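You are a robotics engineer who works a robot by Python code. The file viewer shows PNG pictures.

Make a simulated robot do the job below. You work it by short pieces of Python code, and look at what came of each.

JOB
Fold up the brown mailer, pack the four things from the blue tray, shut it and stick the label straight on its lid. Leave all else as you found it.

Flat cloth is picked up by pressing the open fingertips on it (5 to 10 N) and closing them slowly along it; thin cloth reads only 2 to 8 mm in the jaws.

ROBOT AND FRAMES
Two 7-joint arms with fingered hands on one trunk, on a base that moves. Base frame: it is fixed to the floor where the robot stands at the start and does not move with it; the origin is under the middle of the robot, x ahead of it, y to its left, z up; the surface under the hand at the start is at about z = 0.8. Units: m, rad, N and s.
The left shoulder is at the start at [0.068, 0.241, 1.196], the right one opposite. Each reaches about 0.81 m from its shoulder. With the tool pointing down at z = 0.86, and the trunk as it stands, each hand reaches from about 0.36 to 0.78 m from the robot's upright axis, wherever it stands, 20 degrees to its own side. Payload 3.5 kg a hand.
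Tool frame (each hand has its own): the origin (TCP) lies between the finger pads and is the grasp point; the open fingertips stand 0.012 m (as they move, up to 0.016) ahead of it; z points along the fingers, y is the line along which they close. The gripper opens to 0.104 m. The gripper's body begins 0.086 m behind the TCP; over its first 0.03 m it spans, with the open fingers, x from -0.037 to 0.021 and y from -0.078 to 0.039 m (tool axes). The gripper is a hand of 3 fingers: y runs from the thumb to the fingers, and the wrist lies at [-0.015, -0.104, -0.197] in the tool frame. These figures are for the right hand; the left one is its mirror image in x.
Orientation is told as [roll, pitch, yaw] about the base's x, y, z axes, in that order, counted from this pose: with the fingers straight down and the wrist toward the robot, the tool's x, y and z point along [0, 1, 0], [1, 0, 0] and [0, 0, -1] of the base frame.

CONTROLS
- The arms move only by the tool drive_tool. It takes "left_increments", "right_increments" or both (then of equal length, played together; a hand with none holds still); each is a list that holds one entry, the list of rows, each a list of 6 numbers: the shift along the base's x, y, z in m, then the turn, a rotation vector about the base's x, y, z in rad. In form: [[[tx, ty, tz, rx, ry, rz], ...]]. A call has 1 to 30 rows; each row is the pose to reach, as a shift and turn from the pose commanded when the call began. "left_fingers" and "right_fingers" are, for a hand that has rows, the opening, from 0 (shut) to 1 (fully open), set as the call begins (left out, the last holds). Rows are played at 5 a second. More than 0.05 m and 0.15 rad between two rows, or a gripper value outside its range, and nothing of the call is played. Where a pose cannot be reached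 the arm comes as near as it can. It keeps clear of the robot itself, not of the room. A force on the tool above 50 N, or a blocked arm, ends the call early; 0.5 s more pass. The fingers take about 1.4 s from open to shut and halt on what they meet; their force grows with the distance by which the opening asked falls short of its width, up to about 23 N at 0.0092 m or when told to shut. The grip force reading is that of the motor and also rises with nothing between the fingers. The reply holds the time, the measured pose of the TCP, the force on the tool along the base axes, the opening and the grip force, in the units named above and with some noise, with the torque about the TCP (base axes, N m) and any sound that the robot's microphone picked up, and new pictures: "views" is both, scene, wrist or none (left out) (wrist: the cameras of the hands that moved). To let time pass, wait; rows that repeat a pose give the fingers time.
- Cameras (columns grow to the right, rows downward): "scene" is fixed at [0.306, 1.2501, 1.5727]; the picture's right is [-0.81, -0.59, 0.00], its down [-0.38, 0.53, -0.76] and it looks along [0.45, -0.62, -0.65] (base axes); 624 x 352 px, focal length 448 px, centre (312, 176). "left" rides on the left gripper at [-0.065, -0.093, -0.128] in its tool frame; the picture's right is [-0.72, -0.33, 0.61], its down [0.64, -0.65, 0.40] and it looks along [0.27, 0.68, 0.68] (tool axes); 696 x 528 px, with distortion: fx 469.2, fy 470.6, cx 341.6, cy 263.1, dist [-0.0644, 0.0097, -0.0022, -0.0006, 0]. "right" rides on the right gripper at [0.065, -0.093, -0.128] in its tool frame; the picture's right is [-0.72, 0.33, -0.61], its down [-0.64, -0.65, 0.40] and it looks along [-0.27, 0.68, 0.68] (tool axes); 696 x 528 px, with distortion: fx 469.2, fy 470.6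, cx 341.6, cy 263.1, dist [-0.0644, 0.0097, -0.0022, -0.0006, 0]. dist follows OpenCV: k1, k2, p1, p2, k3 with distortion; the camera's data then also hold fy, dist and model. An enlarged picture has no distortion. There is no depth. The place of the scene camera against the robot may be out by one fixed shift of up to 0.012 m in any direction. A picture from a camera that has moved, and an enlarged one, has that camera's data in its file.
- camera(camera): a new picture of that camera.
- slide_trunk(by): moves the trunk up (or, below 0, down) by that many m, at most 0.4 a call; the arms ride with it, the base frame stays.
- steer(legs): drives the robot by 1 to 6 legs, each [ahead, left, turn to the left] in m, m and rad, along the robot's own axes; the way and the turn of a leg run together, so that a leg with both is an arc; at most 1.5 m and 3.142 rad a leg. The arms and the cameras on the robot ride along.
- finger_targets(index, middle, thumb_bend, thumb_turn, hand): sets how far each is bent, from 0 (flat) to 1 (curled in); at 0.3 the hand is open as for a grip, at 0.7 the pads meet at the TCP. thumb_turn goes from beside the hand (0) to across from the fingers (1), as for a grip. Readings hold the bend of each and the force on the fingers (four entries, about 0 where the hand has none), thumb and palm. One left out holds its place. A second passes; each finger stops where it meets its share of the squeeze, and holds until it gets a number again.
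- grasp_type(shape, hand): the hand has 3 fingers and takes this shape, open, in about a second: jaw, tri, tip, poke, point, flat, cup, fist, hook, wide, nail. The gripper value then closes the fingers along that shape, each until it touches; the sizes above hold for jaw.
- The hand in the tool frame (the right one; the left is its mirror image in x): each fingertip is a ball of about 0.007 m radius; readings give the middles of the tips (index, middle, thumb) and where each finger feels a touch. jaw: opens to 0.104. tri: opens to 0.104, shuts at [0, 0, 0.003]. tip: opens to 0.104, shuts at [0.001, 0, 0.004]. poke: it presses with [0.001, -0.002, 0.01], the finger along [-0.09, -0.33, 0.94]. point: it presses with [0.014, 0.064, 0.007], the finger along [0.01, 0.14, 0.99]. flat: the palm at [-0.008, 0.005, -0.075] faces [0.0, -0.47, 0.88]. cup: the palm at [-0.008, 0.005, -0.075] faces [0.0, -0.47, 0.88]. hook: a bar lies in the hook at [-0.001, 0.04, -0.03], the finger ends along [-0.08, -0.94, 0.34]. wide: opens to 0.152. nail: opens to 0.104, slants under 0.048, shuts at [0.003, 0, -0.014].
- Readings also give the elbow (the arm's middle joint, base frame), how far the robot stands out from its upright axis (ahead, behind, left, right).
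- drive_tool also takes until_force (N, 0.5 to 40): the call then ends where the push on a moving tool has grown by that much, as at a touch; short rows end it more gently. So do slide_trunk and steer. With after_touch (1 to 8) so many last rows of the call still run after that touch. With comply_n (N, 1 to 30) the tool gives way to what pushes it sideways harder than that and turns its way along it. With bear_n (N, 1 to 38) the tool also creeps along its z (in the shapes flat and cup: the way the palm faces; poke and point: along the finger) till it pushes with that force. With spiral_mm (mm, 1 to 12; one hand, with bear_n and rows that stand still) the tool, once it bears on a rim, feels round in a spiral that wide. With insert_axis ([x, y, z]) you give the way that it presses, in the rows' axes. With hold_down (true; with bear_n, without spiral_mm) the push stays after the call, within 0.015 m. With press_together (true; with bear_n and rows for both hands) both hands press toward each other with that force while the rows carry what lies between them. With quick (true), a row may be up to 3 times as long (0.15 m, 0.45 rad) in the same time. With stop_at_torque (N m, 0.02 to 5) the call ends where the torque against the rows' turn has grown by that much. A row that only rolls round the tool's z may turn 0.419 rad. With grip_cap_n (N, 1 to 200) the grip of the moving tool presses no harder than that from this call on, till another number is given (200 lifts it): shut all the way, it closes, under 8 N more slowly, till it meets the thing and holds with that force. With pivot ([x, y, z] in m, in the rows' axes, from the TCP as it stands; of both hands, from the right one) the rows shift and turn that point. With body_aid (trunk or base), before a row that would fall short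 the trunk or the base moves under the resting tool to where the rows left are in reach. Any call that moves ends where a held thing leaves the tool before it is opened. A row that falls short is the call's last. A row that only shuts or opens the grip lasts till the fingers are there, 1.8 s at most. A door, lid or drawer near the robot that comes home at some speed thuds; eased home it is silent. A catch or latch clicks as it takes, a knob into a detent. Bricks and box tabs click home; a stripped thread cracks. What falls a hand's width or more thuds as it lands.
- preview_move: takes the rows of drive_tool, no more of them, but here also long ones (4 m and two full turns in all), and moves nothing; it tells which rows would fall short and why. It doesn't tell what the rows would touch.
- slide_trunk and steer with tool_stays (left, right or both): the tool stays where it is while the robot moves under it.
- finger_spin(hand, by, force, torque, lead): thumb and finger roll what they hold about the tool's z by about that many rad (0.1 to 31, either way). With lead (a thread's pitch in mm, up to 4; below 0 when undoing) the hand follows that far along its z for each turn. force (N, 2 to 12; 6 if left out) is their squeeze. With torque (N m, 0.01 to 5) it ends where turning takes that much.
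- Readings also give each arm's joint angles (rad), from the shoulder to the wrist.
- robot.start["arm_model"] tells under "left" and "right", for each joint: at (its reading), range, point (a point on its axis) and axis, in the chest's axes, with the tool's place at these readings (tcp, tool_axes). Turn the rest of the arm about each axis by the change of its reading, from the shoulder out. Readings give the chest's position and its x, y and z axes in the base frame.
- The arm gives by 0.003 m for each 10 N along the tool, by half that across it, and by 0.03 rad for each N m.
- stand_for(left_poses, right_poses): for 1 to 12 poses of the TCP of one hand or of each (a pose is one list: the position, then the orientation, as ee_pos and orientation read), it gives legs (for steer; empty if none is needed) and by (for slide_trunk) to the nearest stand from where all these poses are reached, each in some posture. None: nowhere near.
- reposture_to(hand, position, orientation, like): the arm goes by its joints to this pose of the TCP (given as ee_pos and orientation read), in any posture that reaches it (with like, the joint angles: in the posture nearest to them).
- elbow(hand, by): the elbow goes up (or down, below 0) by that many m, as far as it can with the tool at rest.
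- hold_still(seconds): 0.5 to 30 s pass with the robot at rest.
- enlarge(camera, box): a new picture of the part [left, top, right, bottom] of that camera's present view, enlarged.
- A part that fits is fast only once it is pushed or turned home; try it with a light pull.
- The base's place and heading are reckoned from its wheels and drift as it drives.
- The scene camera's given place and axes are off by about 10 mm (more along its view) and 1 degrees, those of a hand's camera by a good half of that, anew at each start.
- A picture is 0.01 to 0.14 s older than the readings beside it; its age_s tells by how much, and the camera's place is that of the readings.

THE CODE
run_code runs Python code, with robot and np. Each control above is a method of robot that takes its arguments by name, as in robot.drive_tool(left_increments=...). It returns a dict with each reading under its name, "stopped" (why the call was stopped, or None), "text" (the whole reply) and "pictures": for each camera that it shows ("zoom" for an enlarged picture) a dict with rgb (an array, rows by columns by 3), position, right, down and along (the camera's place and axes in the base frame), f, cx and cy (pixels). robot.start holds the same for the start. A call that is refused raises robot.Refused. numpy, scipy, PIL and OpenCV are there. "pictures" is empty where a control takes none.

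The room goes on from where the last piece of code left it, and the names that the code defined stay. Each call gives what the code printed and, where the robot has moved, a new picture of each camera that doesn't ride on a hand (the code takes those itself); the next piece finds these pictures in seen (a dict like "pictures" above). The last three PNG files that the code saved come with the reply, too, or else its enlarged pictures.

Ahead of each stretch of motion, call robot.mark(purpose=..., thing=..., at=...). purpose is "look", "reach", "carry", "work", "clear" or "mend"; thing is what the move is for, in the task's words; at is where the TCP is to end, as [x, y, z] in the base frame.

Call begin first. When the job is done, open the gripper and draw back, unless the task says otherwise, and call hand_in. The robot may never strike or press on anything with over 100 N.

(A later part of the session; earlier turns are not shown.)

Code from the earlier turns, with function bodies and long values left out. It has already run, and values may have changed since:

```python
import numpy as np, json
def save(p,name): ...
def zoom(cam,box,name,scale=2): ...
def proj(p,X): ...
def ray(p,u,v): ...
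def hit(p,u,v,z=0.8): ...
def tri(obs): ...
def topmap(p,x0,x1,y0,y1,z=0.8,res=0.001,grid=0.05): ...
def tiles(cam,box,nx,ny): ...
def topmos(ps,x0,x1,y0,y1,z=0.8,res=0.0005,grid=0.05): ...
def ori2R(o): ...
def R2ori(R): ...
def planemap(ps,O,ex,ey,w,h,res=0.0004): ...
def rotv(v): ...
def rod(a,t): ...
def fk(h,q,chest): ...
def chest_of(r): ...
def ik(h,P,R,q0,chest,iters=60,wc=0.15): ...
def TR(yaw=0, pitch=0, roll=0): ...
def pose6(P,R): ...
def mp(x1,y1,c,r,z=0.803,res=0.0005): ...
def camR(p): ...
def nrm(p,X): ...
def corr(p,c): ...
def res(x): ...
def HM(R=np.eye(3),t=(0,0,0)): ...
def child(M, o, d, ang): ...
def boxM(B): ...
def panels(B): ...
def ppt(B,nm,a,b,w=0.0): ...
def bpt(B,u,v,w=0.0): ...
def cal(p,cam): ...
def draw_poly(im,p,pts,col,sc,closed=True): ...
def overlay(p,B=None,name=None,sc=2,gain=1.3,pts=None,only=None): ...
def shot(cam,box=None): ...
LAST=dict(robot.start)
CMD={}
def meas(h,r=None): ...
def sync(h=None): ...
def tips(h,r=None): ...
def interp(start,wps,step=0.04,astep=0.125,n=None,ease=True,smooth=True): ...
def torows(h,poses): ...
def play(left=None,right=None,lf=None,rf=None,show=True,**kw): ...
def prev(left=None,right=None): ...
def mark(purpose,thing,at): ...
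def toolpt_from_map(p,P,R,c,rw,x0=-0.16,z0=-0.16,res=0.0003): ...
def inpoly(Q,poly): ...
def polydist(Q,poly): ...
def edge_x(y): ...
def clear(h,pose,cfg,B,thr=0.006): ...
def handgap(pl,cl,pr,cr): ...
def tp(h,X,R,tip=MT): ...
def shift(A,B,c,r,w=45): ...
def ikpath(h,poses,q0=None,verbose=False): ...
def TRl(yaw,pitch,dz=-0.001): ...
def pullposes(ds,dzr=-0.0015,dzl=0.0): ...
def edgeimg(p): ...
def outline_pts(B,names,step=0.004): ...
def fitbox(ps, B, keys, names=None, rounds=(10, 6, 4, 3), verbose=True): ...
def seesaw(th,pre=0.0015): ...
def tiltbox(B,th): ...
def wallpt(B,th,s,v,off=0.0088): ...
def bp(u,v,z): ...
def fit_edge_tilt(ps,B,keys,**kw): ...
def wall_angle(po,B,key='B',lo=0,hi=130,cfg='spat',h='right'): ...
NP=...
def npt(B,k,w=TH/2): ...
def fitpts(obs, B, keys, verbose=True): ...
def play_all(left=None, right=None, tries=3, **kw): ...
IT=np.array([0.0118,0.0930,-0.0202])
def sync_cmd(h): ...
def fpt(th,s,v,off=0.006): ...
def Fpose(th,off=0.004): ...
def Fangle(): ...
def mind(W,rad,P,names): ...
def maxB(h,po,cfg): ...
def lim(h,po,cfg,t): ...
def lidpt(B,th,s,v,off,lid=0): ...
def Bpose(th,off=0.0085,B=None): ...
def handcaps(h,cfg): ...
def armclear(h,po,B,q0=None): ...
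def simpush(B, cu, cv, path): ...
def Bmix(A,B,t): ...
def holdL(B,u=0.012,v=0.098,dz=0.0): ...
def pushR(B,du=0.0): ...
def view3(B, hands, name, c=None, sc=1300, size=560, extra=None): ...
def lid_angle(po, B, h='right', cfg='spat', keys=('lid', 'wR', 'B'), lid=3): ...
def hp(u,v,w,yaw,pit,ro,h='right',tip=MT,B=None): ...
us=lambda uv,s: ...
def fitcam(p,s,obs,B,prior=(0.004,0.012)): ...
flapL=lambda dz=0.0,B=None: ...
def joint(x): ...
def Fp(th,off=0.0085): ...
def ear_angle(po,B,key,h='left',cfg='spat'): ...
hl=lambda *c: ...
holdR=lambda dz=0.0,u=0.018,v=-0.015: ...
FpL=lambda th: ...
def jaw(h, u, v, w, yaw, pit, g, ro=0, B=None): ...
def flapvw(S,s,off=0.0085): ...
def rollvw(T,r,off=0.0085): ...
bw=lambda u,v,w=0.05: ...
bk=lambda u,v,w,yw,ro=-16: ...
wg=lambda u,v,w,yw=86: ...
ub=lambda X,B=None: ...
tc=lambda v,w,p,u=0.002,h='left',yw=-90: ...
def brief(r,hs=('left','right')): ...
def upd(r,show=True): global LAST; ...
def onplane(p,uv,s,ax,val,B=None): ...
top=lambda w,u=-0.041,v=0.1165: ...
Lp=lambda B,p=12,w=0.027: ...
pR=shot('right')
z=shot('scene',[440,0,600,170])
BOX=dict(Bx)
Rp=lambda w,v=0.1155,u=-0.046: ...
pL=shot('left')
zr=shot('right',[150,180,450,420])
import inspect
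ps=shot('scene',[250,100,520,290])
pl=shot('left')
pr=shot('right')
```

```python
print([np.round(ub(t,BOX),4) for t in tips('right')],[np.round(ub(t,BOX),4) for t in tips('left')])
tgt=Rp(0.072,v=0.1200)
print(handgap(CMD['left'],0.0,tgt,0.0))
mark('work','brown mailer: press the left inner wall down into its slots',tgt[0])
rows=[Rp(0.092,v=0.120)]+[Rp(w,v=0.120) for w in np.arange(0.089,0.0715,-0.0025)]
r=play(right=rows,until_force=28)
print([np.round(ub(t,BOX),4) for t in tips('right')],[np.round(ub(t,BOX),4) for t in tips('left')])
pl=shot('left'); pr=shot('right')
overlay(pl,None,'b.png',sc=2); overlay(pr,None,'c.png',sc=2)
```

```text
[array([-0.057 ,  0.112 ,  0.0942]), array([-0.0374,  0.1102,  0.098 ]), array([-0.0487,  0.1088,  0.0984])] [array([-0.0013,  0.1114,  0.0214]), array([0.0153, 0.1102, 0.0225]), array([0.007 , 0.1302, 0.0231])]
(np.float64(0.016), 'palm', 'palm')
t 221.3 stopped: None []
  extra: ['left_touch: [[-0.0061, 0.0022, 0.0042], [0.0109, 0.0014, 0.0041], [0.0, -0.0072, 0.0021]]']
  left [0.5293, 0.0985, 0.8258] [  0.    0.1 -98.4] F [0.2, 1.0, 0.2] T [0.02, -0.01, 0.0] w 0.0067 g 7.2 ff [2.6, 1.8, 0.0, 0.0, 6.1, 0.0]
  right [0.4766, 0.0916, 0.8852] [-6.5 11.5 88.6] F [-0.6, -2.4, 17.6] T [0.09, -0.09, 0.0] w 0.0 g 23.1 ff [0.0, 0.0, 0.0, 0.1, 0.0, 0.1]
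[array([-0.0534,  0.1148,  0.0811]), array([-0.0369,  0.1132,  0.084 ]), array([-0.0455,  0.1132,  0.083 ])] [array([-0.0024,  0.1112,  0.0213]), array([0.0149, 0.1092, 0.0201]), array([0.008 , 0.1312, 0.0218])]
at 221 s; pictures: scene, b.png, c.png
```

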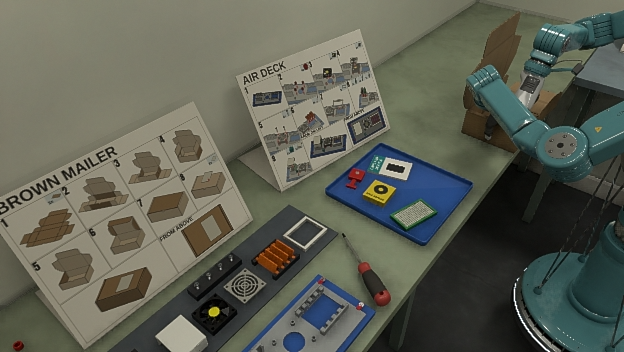

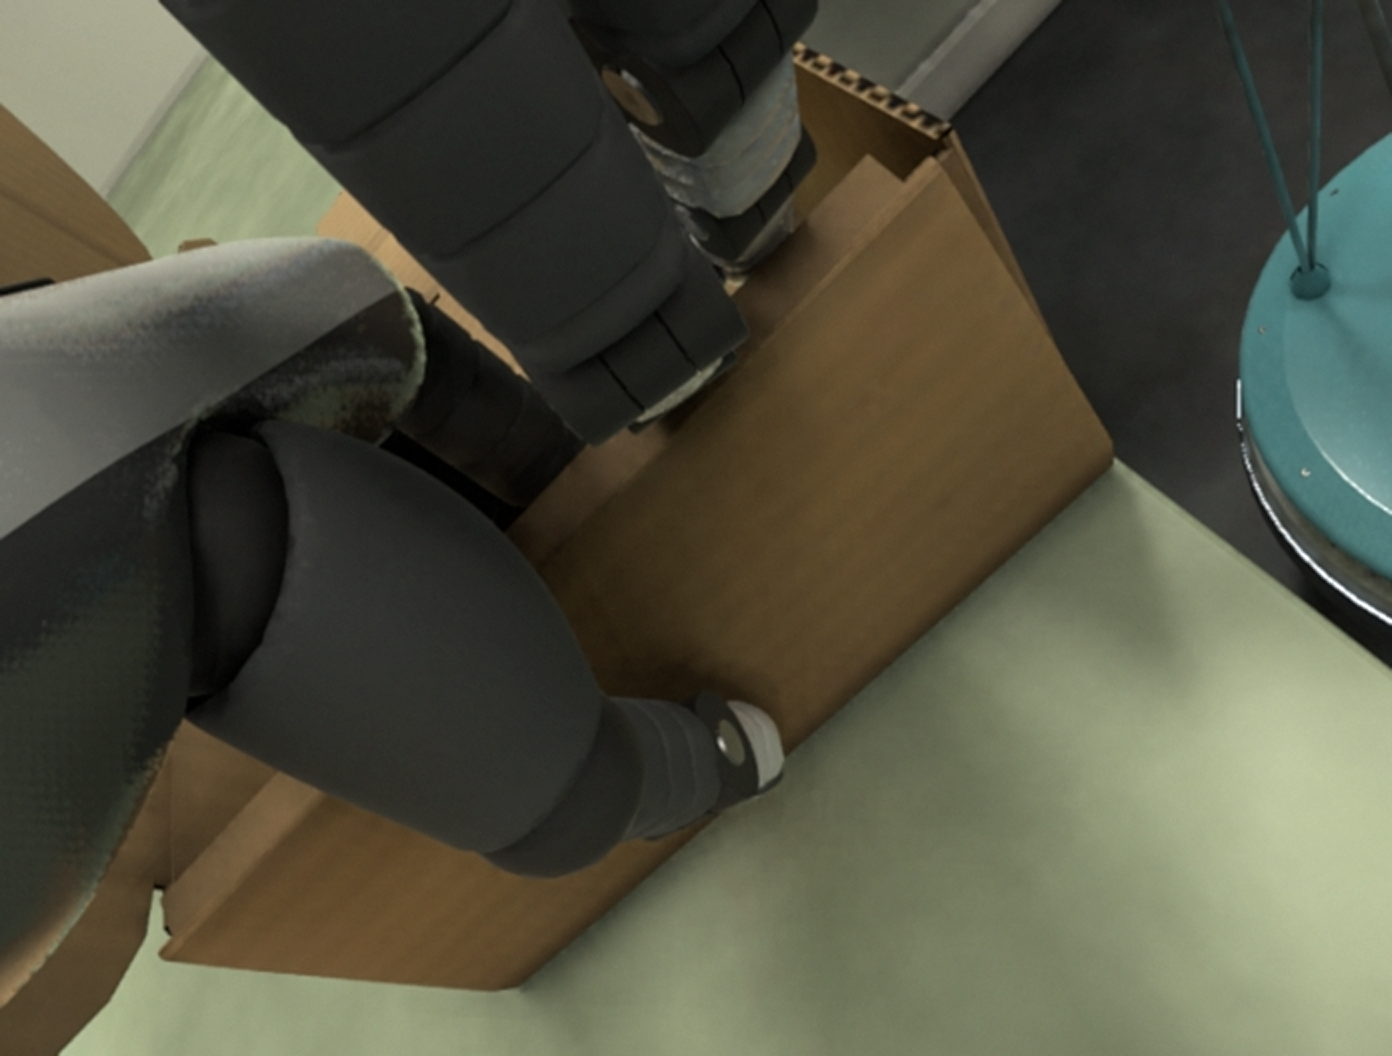

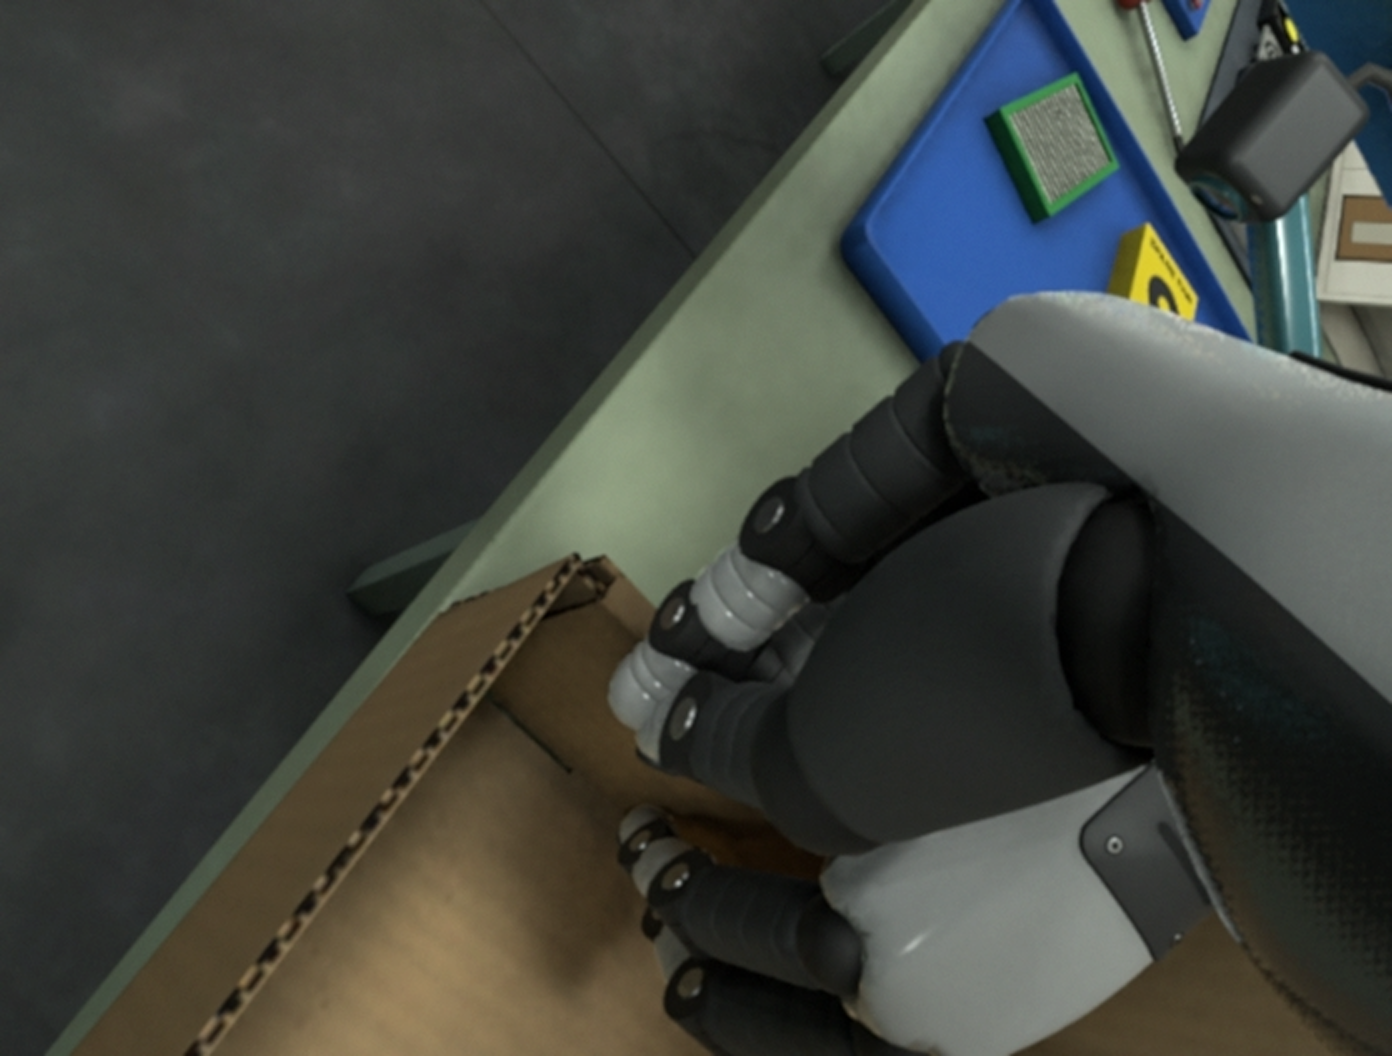

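```python
z1=shot('left',[390,30,520,130]); z2=shot('right',[220,250,350,400]); z3=shot('left',[50,400,180,500])
overlay(z1,None,'a.png',sc=1,gain=1.6); overlay(z2,None,'b.png',sc=1,gain=2.2); overlay(z3,None,'c.png',sc=1,gain=1.6)
print(NP)
```

```text
{'sFL': ('base', -0.0423, 0.1167), 'sBL': ('base', 0.0423, 0.1167), 'sFR': ('base', -0.0423, -0.1167), 'sBR': ('base', 0.0423, -0.1167), 'cBL': ('base', 0.08, 0.122), 'cBR': ('base', 0.08, -0.122), 'cFL': ('base', -0.08, 0.122), 'cFR': ('base', -0.08, -0.122), 'BtL': ('B', 0.0755, 0.1208), 'BtR': ('B', 0.0755, -0.1208), 'FtL': ('F', 0.0753, -0.1208), 'FtR': ('F', 0.0753, 0.1208), 'notch': ('F', 0.0753, 0), 'lidL': ('lid', 0.157, 0.1115), 'lidR': ('lid', 0.157, -0.1115), 'flapL': ('flap', 0.064, 0.101), 'flapR': ('flap', 0.064, -0.101), 'wL1': ('wL', 0.0666, -0.126), 'wL2': ('wL', 0.0666, -0.068), 'wR1': ('wR', 0.0666, 0.126), 'wR2': ('wR', 0.0666, 0.068), 'eFL1': ('eFL', 0.0745, 0.057), 'eFL2': ('eFL', 0.0495, 0.0697), 'eFL3': ('eFL', 0.0745, 0.007), 'eFR1': ('eFR', 0.0745, -0.057), 'eFR2': ('eFR', 0.0495, -0.0697), 'eFR3': ('eFR', 0.0745, -0.007), 'eBL1': ('eBL', 0.0745, -0.057), 'eBL2': ('eBL', 0.0495, -0.0697), 'eBL3': ('eBL', 0.0745, -0.007), 'eBR1': ('eBR', 0.0745, 0.057), 'eBR2': ('eBR', 0.0495, 0.0697), 'eBR3': ('eBR', 0.0745, 0.007), 'sLf': ('sL', 0.0762, 0.081), 'sLb': ('sL', 0.0762, -0.081), 'iLf': ('iL', 0.0728, 0.074), 'iLb': ('iL', 0.0728, -0.074), 'sRf': ('sR', 0.0762, -0.081), 'sRb': ('sR', 0.0762, 0.081), 'iRf': ('iR', 0.0728, -0.074), 'iRb': ('iR', 0.0728, 0.074)}
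at 222 s; pictures: a.png, b.png, c.png
```

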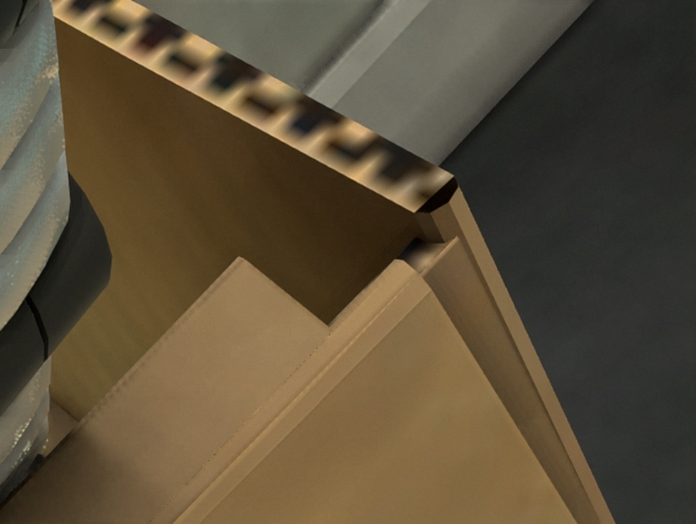

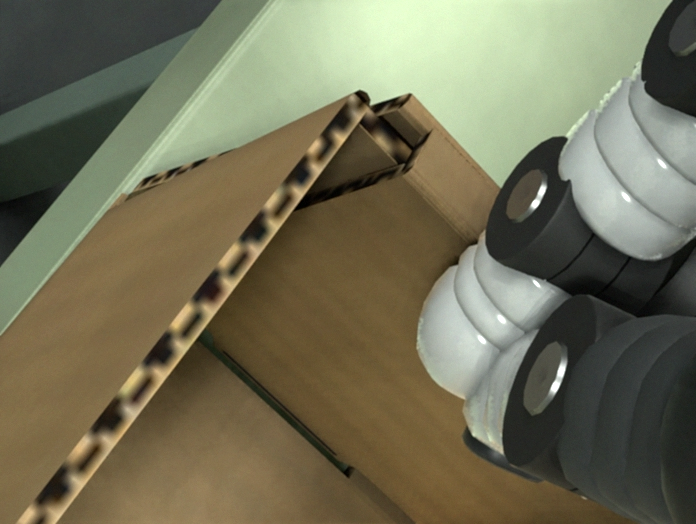

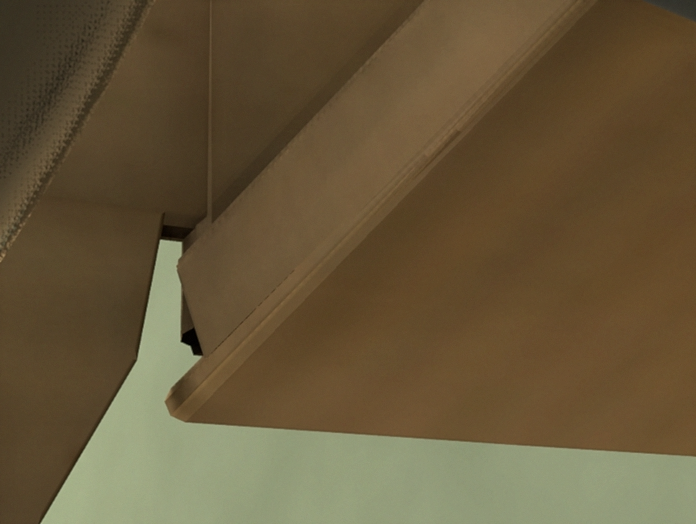

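```python
def zuv(uv,box,W=696,H=528): return uv
B1=fitpts([(pl,2,{'sLf':(937,160),'sLb':(163,955),'cFL':(1113,462),'cBL':(520,990),'FtL':(950,128)}),(pr,2,{'FtL':(576,557),'sLf':(606,557)})],BOX,['x','y','yaw','sL','F','roll'])
print([np.round(ub(t,B1),4) for t in tips('right')],[np.round(ub(t,B1),4) for t in tips('left')])
# strip corners by triangulation
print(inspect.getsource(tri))
for nm,(a,b) in {'outer top front':((410,270),(410,97)),'ridge front':((240,258),(415,165)),'strip outer front':((330,325),(430,132))}.items():
    X=tri([(z1,a),(z2,b)]); print(nm,X, ub(X[0] if isinstance(X,tuple) else X,B1))
```

```text
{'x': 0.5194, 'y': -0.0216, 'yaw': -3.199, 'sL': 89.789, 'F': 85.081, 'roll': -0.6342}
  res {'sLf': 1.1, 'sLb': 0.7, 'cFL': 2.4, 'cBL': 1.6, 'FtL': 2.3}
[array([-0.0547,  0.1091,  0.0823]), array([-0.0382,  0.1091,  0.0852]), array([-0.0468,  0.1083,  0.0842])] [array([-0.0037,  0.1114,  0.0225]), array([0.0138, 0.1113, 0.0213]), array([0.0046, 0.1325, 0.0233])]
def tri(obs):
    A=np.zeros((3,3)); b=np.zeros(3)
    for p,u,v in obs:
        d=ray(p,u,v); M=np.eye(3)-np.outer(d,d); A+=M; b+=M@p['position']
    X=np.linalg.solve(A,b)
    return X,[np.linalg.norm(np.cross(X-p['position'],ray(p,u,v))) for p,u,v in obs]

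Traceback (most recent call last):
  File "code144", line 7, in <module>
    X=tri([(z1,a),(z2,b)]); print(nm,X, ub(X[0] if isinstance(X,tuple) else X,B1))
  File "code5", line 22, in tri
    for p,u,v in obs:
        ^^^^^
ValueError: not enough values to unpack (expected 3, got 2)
at 222 s; pictures: none, as the robot has not moved
```

```python
for nm,(a,b) in {'outer top front':((410,270),(410,97)),'ridge front':((240,258),(415,165)),'ridge front2':((240,258),(425,150)),'strip outer front':((330,325),(430,132)),'Fwall top':((455,180),(362,95))}.items():
    X=tri([(z1,*a),(z2,*b)]); print(nm,np.round(X[1],4), np.round(ub(X[0],B1),4))
overlay(pl,B1,'b.png',sc=2,only=['sL','iL','tL','F','base']); overlay(z2,B1,'c.png',sc=2,gain=2.2,only=['sL','iL','tL','F','base'])
```

```text
outer top front [0.0006 0.0006] [-0.0805  0.1226  0.076 ]
ridge front [0.0005 0.0005] [-0.0763  0.1157  0.0784]
ridge front2 [0.0001 0.0001] [-0.0764  0.1172  0.0793]
strip outer front [0.0007 0.0007] [-0.0764  0.1213  0.0761]
Fwall top [0.0009 0.0009] [-0.0851  0.1192  0.0751]
at 222 s; pictures: b.png, c.png
```

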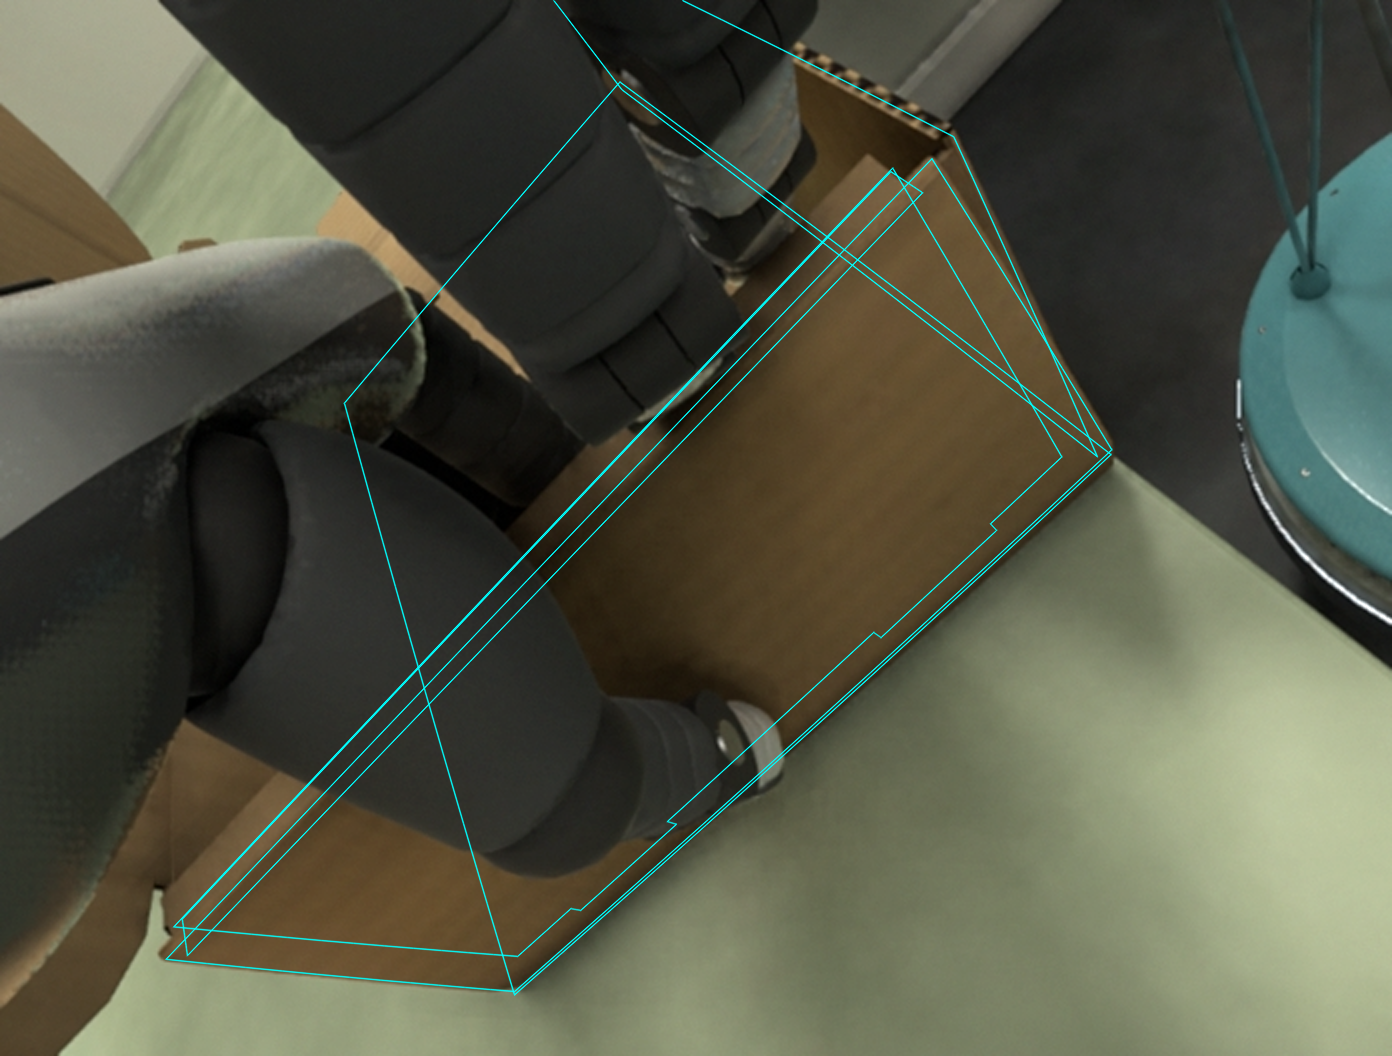

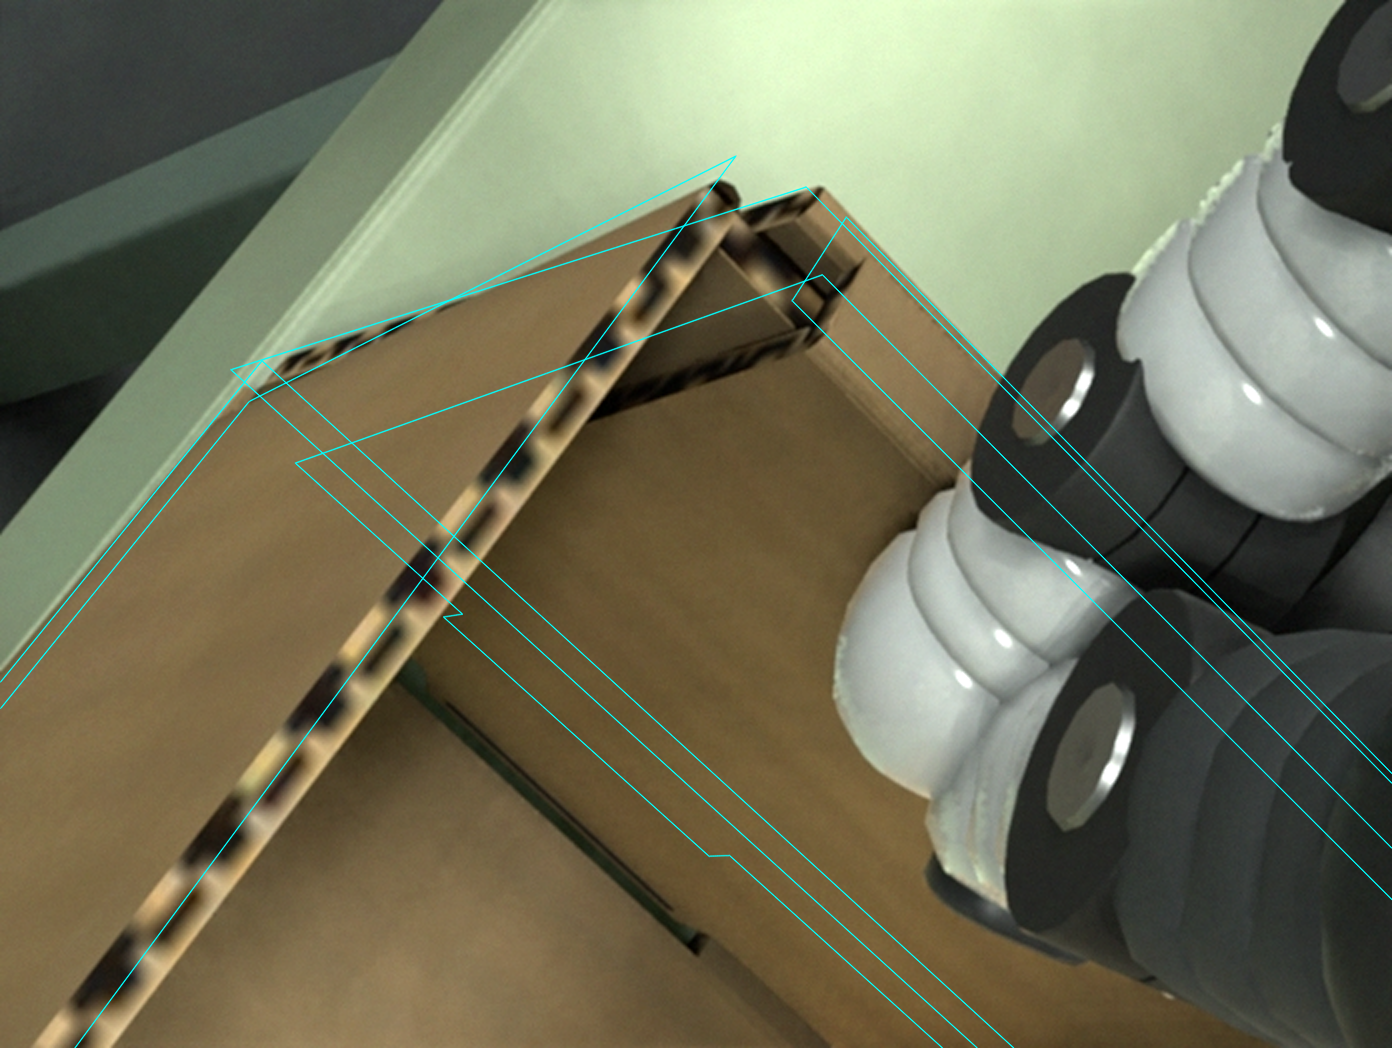

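```python
z4=shot('left',[260,100,420,240]); z5=shot('right',[240,335,330,403])
overlay(z4,None,'a.png',sc=2,gain=2.2); overlay(z5,None,'b.png',sc=2,gain=2.6)
print(LAST['text'])
```

```text
t: 221.3
left_ee_pos: [0.5293, 0.0985, 0.8258]
left_orientation: [0.0, 0.001, -1.717]
left_contact_force: [0.2, 1.0, 0.2]
left_wrist_torque: [0.02, -0.01, 0.0]
left_gripper_width: 0.0067
left_grip_force: 7.2
left_shape: jaw
left_bend: [0.69, 0.7, 0.66, 1.0]
left_finger forces: [2.6, 1.8, 0.0, 0.0, 6.1, 0.0]
left_fingertips: [[-0.006, 0.0094, 0.0035], [0.0114, 0.008, 0.0047], [0.0003, -0.0123, 0.003]]
left_touch: [[-0.0061, 0.0022, 0.0042], [0.0109, 0.0014, 0.0041], [0.0, -0.0072, 0.0021]]
left_joint angles: [0.822, 0.559, -0.806, 1.569, 1.408, -1.391, -1.063]
left_elbow: [0.3281, 0.356, 1.0019]
right_ee_pos: [0.4766, 0.0916, 0.8852]
right_orientation: [-0.114, 0.2, 1.547]
right_contact_force: [-0.6, -2.4, 17.6]
right_wrist_torque: [0.09, -0.09, 0.0]
right_gripper_width: 0.0
right_grip_force: 23.1
right_shape: jaw
right_bend: [0.71, 0.72, 0.73, 1.0]
right_finger forces: [0.0, 0.0, 0.0, 0.1, 0.0, 0.1]
right_fingertips: [[0.006, 0.0001, 0.0025], [-0.0107, -0.0009, 0.0016], [-0.0021, -0.0013, 0.0017]]
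right_joint angles: [1.166, -0.012, -1.297, 1.562, 0.972, -1.353, -0.164]
right_elbow: [0.4059, -0.2378, 1.0488]
right joints allow a turn about the tool's z of: [1.571, -1.047]
trunk travel left (down, up): [-0.292, 0.462]
robot x, y, heading: [0.0704, -0.0329, 0.002]
stands out: [0.537, 0.24, 0.46, 0.299]
chest position: [0.1236, -0.0296, 1.1996]
chest axes: [[0.9912, 0.001, -0.1326], [-0.0009, 1.0, 0.0004], [0.1326, -0.0003, 0.9912]]
stops so far: 1, the hardest at 51 N
at 222 s; pictures: a.png, b.png
```

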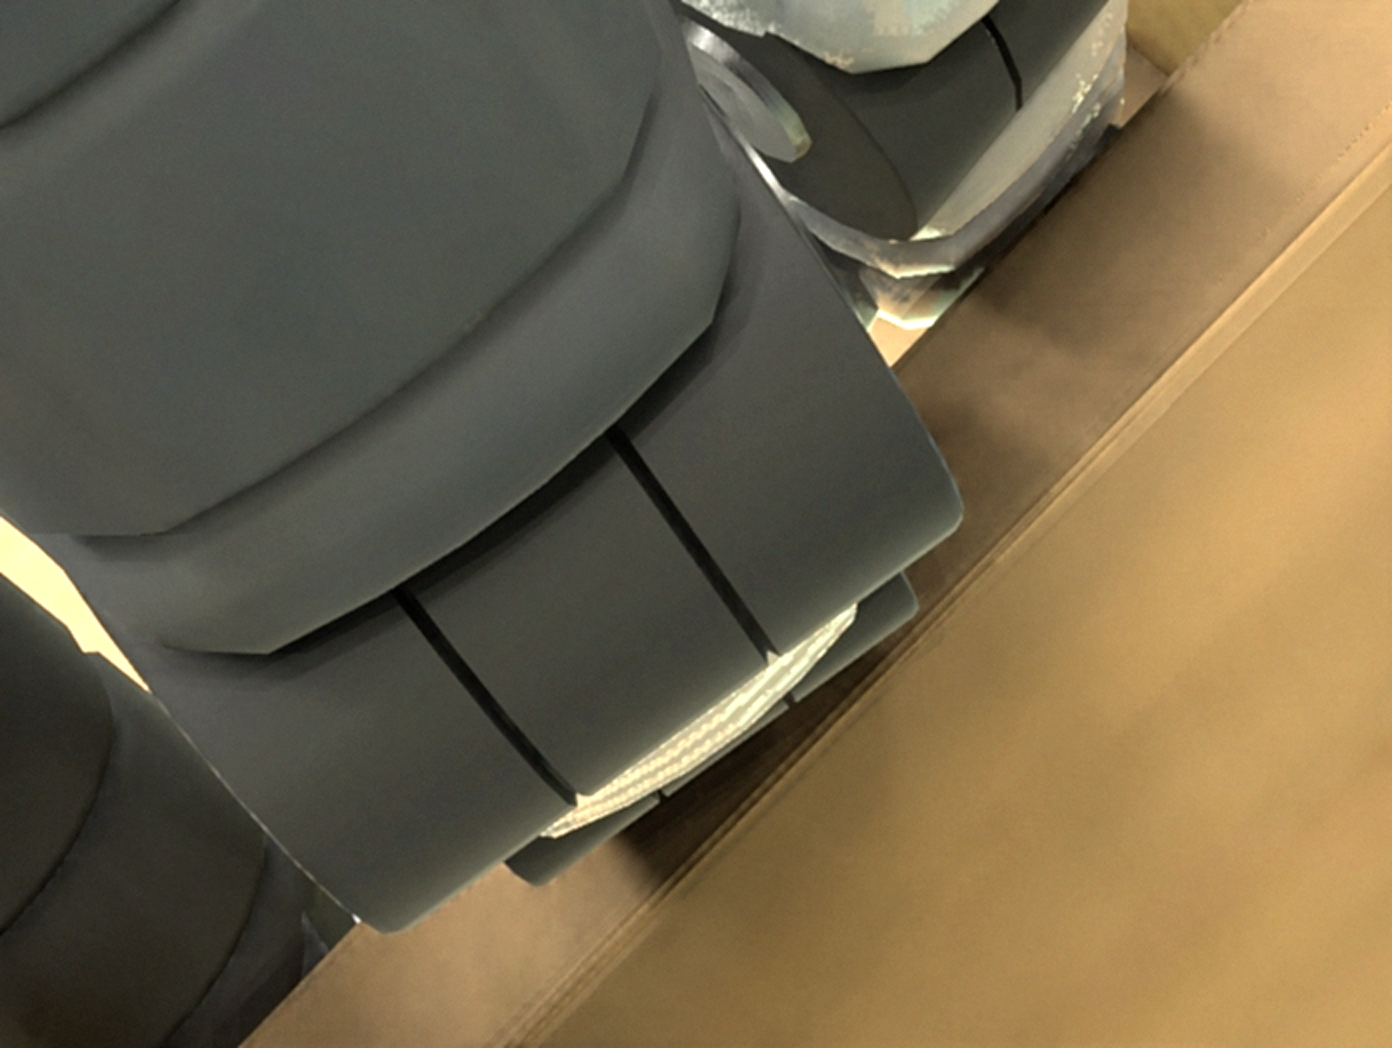

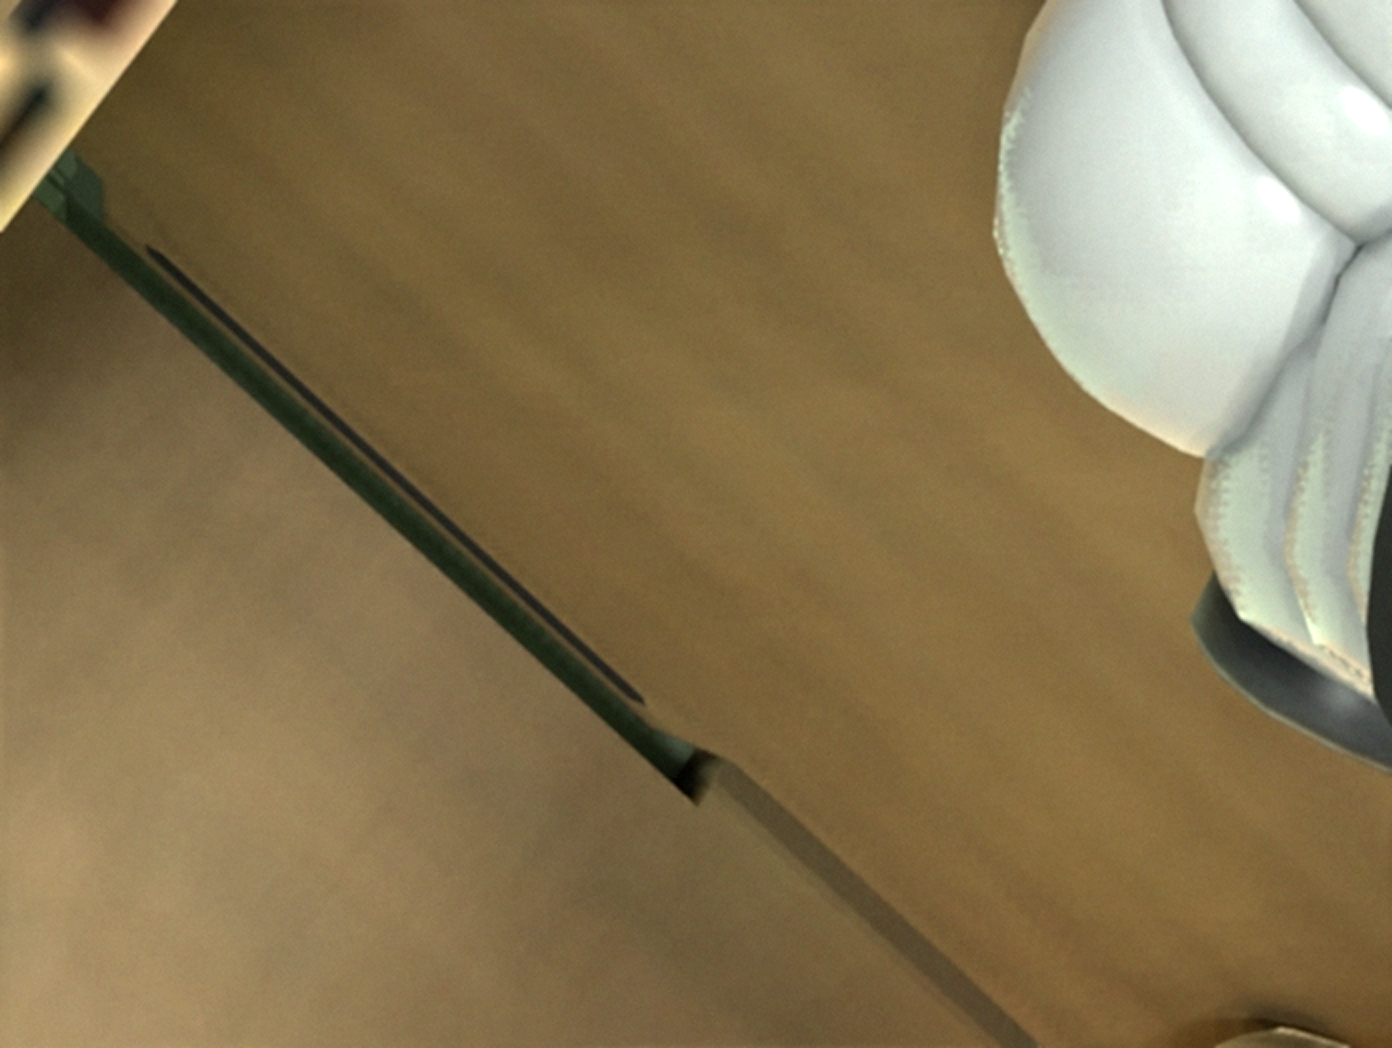

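```python
BOX.update(B1); BOX['roll']=0
P,R=CMD['right']
mark('work','brown mailer: press the left inner wall down into its slots',P+[0,0,-0.003])
rows=[(P+[0,0.0002*k,-0.0015*k],R) for k in range(1,6)]
r=play(right=rows,until_force=17)
print([np.round(ub(t,BOX),4) for t in tips('right')])
z5=shot('right',[240,335,330,403]); z1=shot('left',[390,30,520,130]); pl=shot('left')
overlay(z1,None,'a.png',sc=1,gain=1.6); overlay(z5,None,'b.png',sc=1,gain=2.6); overlay(pl,None,'c.png',sc=2)
```

```text
t 222.9 stopped: None [('heard', 'click, click')]
  extra: ['left_touch: [[-0.0058, 0.0028, 0.0034], [0.0104, 0.0006, 0.0044], [0.0003, -0.0071, 0.0019]]', 'right_touch: [-, [-0.0085, 0.0037, 0.0022], -]', 'heard: click, click']
  left [0.5288, 0.098, 0.8262] [  0.    0.2 -98.5] F [1.0, 3.6, -0.2] T [-0.02, 0.01, 0.0] w 0.0067 g 7.3 ff [2.1, 1.4, 0.0, 0.1, 6.8, 0.0]
  right [0.4775, 0.0942, 0.8821] [-6.9 10.9 88.6] F [1.3, -3.4, 25.9] T [0.19, -0.21, 0.02] w 0.0 g 23.6 ff [0.0, 35.7, 0.1, 0.1, 0.0, 0.0]
[array([-0.054 ,  0.1126,  0.0779]), array([-0.0387,  0.1113,  0.083 ]), array([-0.047 ,  0.1093,  0.0793])]
at 223 s; pictures: scene, a.png, b.png, c.png
```

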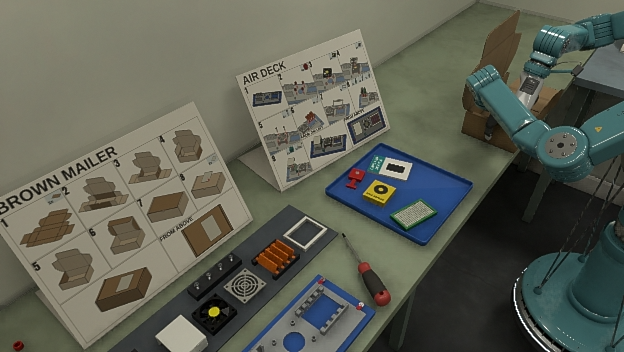

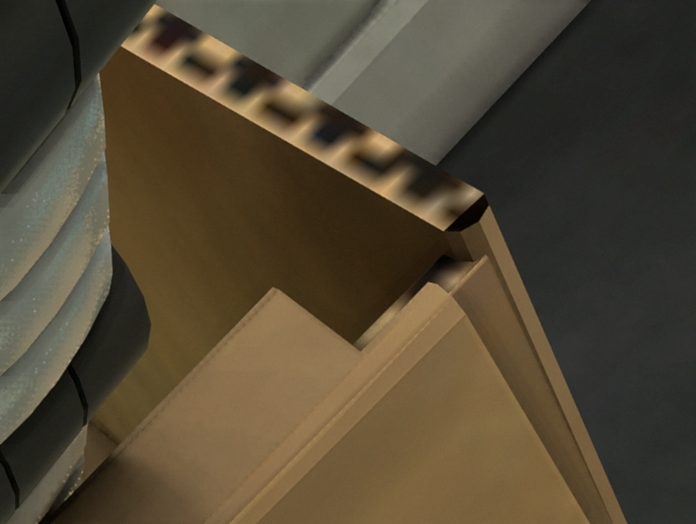

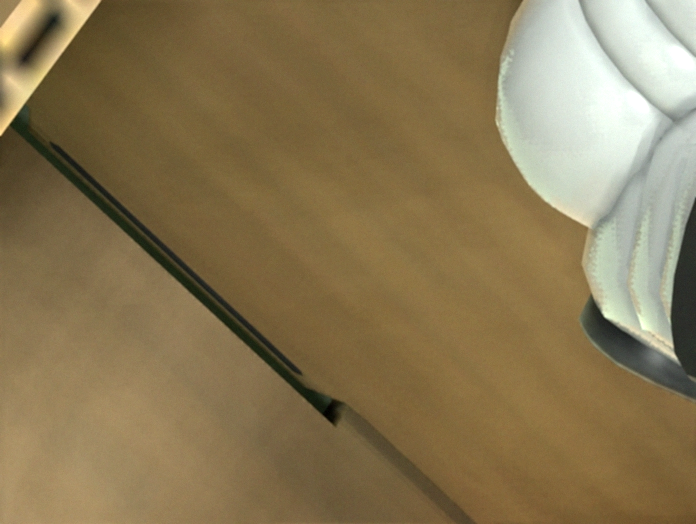

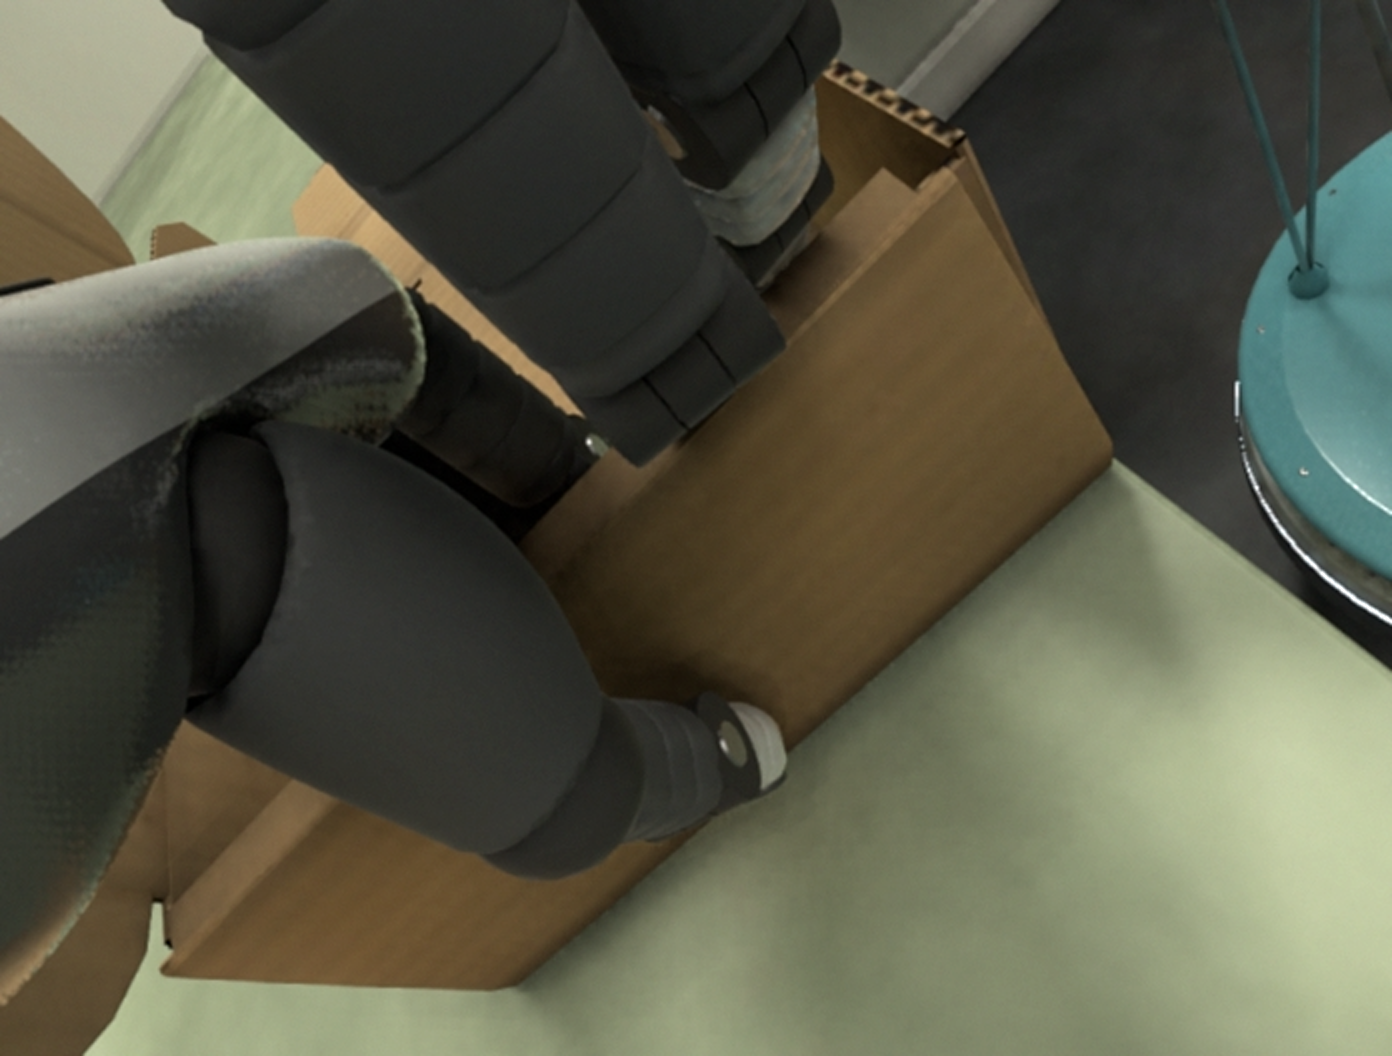

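```python
import linecache
ks=sorted([k for k in linecache.cache if k.startswith('code')],key=lambda s:int(s[4:]))
print(ks[-5:],len(ks))
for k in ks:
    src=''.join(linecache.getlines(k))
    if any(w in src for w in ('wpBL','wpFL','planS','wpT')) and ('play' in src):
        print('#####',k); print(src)
```

```text
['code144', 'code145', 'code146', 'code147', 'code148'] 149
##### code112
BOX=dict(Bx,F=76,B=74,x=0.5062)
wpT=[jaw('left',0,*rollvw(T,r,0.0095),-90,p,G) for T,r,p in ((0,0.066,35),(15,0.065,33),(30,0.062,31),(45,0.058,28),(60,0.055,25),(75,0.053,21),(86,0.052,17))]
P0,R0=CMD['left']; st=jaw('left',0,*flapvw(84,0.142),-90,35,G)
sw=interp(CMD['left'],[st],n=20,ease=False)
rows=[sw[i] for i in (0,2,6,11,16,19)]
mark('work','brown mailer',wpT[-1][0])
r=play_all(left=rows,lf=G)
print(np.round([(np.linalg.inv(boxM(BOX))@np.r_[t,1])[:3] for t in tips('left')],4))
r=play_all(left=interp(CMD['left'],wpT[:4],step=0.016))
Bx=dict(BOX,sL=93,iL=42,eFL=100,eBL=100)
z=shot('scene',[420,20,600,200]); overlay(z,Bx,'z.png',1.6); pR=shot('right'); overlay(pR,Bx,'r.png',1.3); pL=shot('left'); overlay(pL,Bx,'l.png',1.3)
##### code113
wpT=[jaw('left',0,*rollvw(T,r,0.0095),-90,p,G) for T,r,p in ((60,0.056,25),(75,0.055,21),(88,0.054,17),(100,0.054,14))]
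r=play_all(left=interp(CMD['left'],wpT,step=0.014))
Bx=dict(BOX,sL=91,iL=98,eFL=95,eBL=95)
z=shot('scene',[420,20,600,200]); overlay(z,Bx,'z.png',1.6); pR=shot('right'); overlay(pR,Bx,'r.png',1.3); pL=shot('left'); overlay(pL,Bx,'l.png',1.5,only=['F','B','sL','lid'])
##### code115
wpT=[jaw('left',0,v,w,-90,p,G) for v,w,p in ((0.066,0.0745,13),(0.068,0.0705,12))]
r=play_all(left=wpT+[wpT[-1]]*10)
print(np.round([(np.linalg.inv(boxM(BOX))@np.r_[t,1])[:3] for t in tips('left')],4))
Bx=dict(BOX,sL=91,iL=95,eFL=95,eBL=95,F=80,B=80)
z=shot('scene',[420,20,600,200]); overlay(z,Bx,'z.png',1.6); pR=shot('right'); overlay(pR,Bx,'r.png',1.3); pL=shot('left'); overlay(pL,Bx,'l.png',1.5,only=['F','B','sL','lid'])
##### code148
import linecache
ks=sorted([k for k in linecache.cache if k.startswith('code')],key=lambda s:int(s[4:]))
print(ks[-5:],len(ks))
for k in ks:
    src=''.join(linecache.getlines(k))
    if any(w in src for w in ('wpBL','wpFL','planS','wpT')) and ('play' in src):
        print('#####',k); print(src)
at 223 s; pictures: none, as the robot has not moved
```

```python
print(IT)
Bn=dict(BOX,yaw=-9.0); 
# swing about the left pinch
piv=bpt(BOX,0.005,0.120,0); d=piv-bpt(Bn,0.005,0.120,0); Bn['x']+=d[0]; Bn['y']+=d[1]; print(Bn['x'],Bn['y'])
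print('tip under flap x',bpt(Bn,-0.058,-0.257,0),edge_x(bpt(Bn,-0.058,-0.257,0)[1]))
P,R=CMD['right']
wp=[(P+[0.0,-0.004,0.026],R),(np.array([0.485,0.03,0.925]),TR(86,-8,-3)),(np.array([0.50,-0.16,0.915]),TR(82,2,2)),hp(0.035,-0.232,0.062,83,9,5)]
rowsA=interp(CMD['right'],wp,step=0.044)
print(len(rowsA),[clear('right',po,0.0,BOX,0.012) for po in rowsA],ikpath('right',rowsA))
print([handgap(CMD['left'],0.0,po,0.0)[0] for po in rowsA[:5]])
for pit in (-6,-4,0):
  for v in (0.104,0.108,0.112):
    po=(bpt(Bn,0.005,v,0),TR(-90+Bn['yaw'],pit,0)); tipz=(po[1]@[0,0.059,0.0035])[2]; po=(po[0]+[0,0,0.0095-tipz],po[1])
    print(pit,v,clear('left',po,1.0,Bn,0.012))
```

```text
[ 0.0118  0.093  -0.0202]
0.5074045764117828 -0.019846245350845917
tip under flap x [ 0.4099 -0.2646  0.801 ] 0.43624758888886905
13 [['eFL/middle2+ 8', 'sL/index2+ 7', 'tL/index2- 2', 'iL/index2- 3'], [], [], [], [], [], [], [], [], [], [], [], []] ('err 0.0000 margin 0.40 elbow z 1.058', array([ 0.75,  1.09, -0.87,  1.43,  2.04, -1.19, -1.4 ]))
[np.float64(0.017), np.float64(0.003), np.float64(0.016), np.float64(0.043), np.float64(0.08)]
-6 0.104 ['base/middle2+ 1', 'sL/thumb0- 2', 'tL/thumb0- 3', 'iL/thumb0+ 7', 'TABLE/middle2 4']
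-6 0.108 ['base/middle2+ 1', 'sL/thumb0- 6', 'tL/thumb0- 6', 'iL/thumb0+ 11', 'TABLE/middle2 4']
-6 0.112 ['base/middle2+ 1', 'sL/thumb0- 9', 'tL/thumb0- 9', 'TABLE/middle2 4']
-4 0.104 ['base/middle2+ 1', 'sL/thumb0- 3', 'tL/thumb0- 3', 'iL/thumb0+ 8', 'TABLE/middle2 4']
-4 0.108 ['base/middle2+ 1', 'sL/thumb0- 6', 'tL/thumb0- 6', 'iL/thumb0+ 11', 'TABLE/middle2 4']
-4 0.112 ['base/middle2+ 1', 'sL/thumb0- 9', 'tL/thumb0- 10', 'TABLE/middle2 4']
0 0.104 ['base/middle2+ 1', 'sL/thumb0- 4', 'tL/thumb0- 5', 'iL/thumb0+ 9', 'TABLE/middle2 4']
0 0.108 ['base/middle2+ 1', 'sL/thumb0- 8', 'tL/thumb0- 8', 'TABLE/middle2 4']
0 0.112 ['base/middle2+ 1', 'sL/thumb0- 11', 'tL/thumb0- 12', 'TABLE/middle2 4']
at 223 s; pictures: none, as the robot has not moved
```

```python
wp=[(P+[0.0,-0.005,0.020],R),(np.array([0.479,0.045,0.912]),TR(87,-10,-4)),(np.array([0.495,-0.15,0.915]),TR(83,1,1)),hp(0.035,-0.232,0.062,83,9,5)]
rowsA=interp(CMD['right'],wp,step=0.042)
g=[handgap(CMD['left'],0.0,po,0.0)[0] for po in rowsA[:5]]; print(g,[clear('right',po,0.0,BOX,0.010) for po in rowsA])
assert min(g)>0.010
mark('reach','brown mailer: back right ear',rowsA[-1][0])
r=play_all(right=rowsA)
r=upd(robot.finger_targets(index=0,middle=0,thumb_bend=1,thumb_turn=1,hand='right'),False)
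z=shot('scene',[440,0,624,200]); pL=shot('left'); pR=shot('right')
overlay(z,BOX,'z.png',1.6); overlay(pR,BOX,'r.png',1.5); overlay(pL,None,'l.png',1.5)
```

```text
[np.float64(0.018), np.float64(0.004), np.float64(0.014), np.float64(0.044), np.float64(0.083)] [['eFL/middle2+ 7', 'sL/middle2+ 6', 'tL/index2- 2', 'iL/index2- 2'], [], [], [], [], [], [], [], [], [], [], [], []]
Traceback (most recent call last):
  File "code153", line 4, in <module>
    assert min(g)>0.010
           ^^^^^^^^^^^^
AssertionError
at 223 s; pictures: none, as the robot has not moved
```

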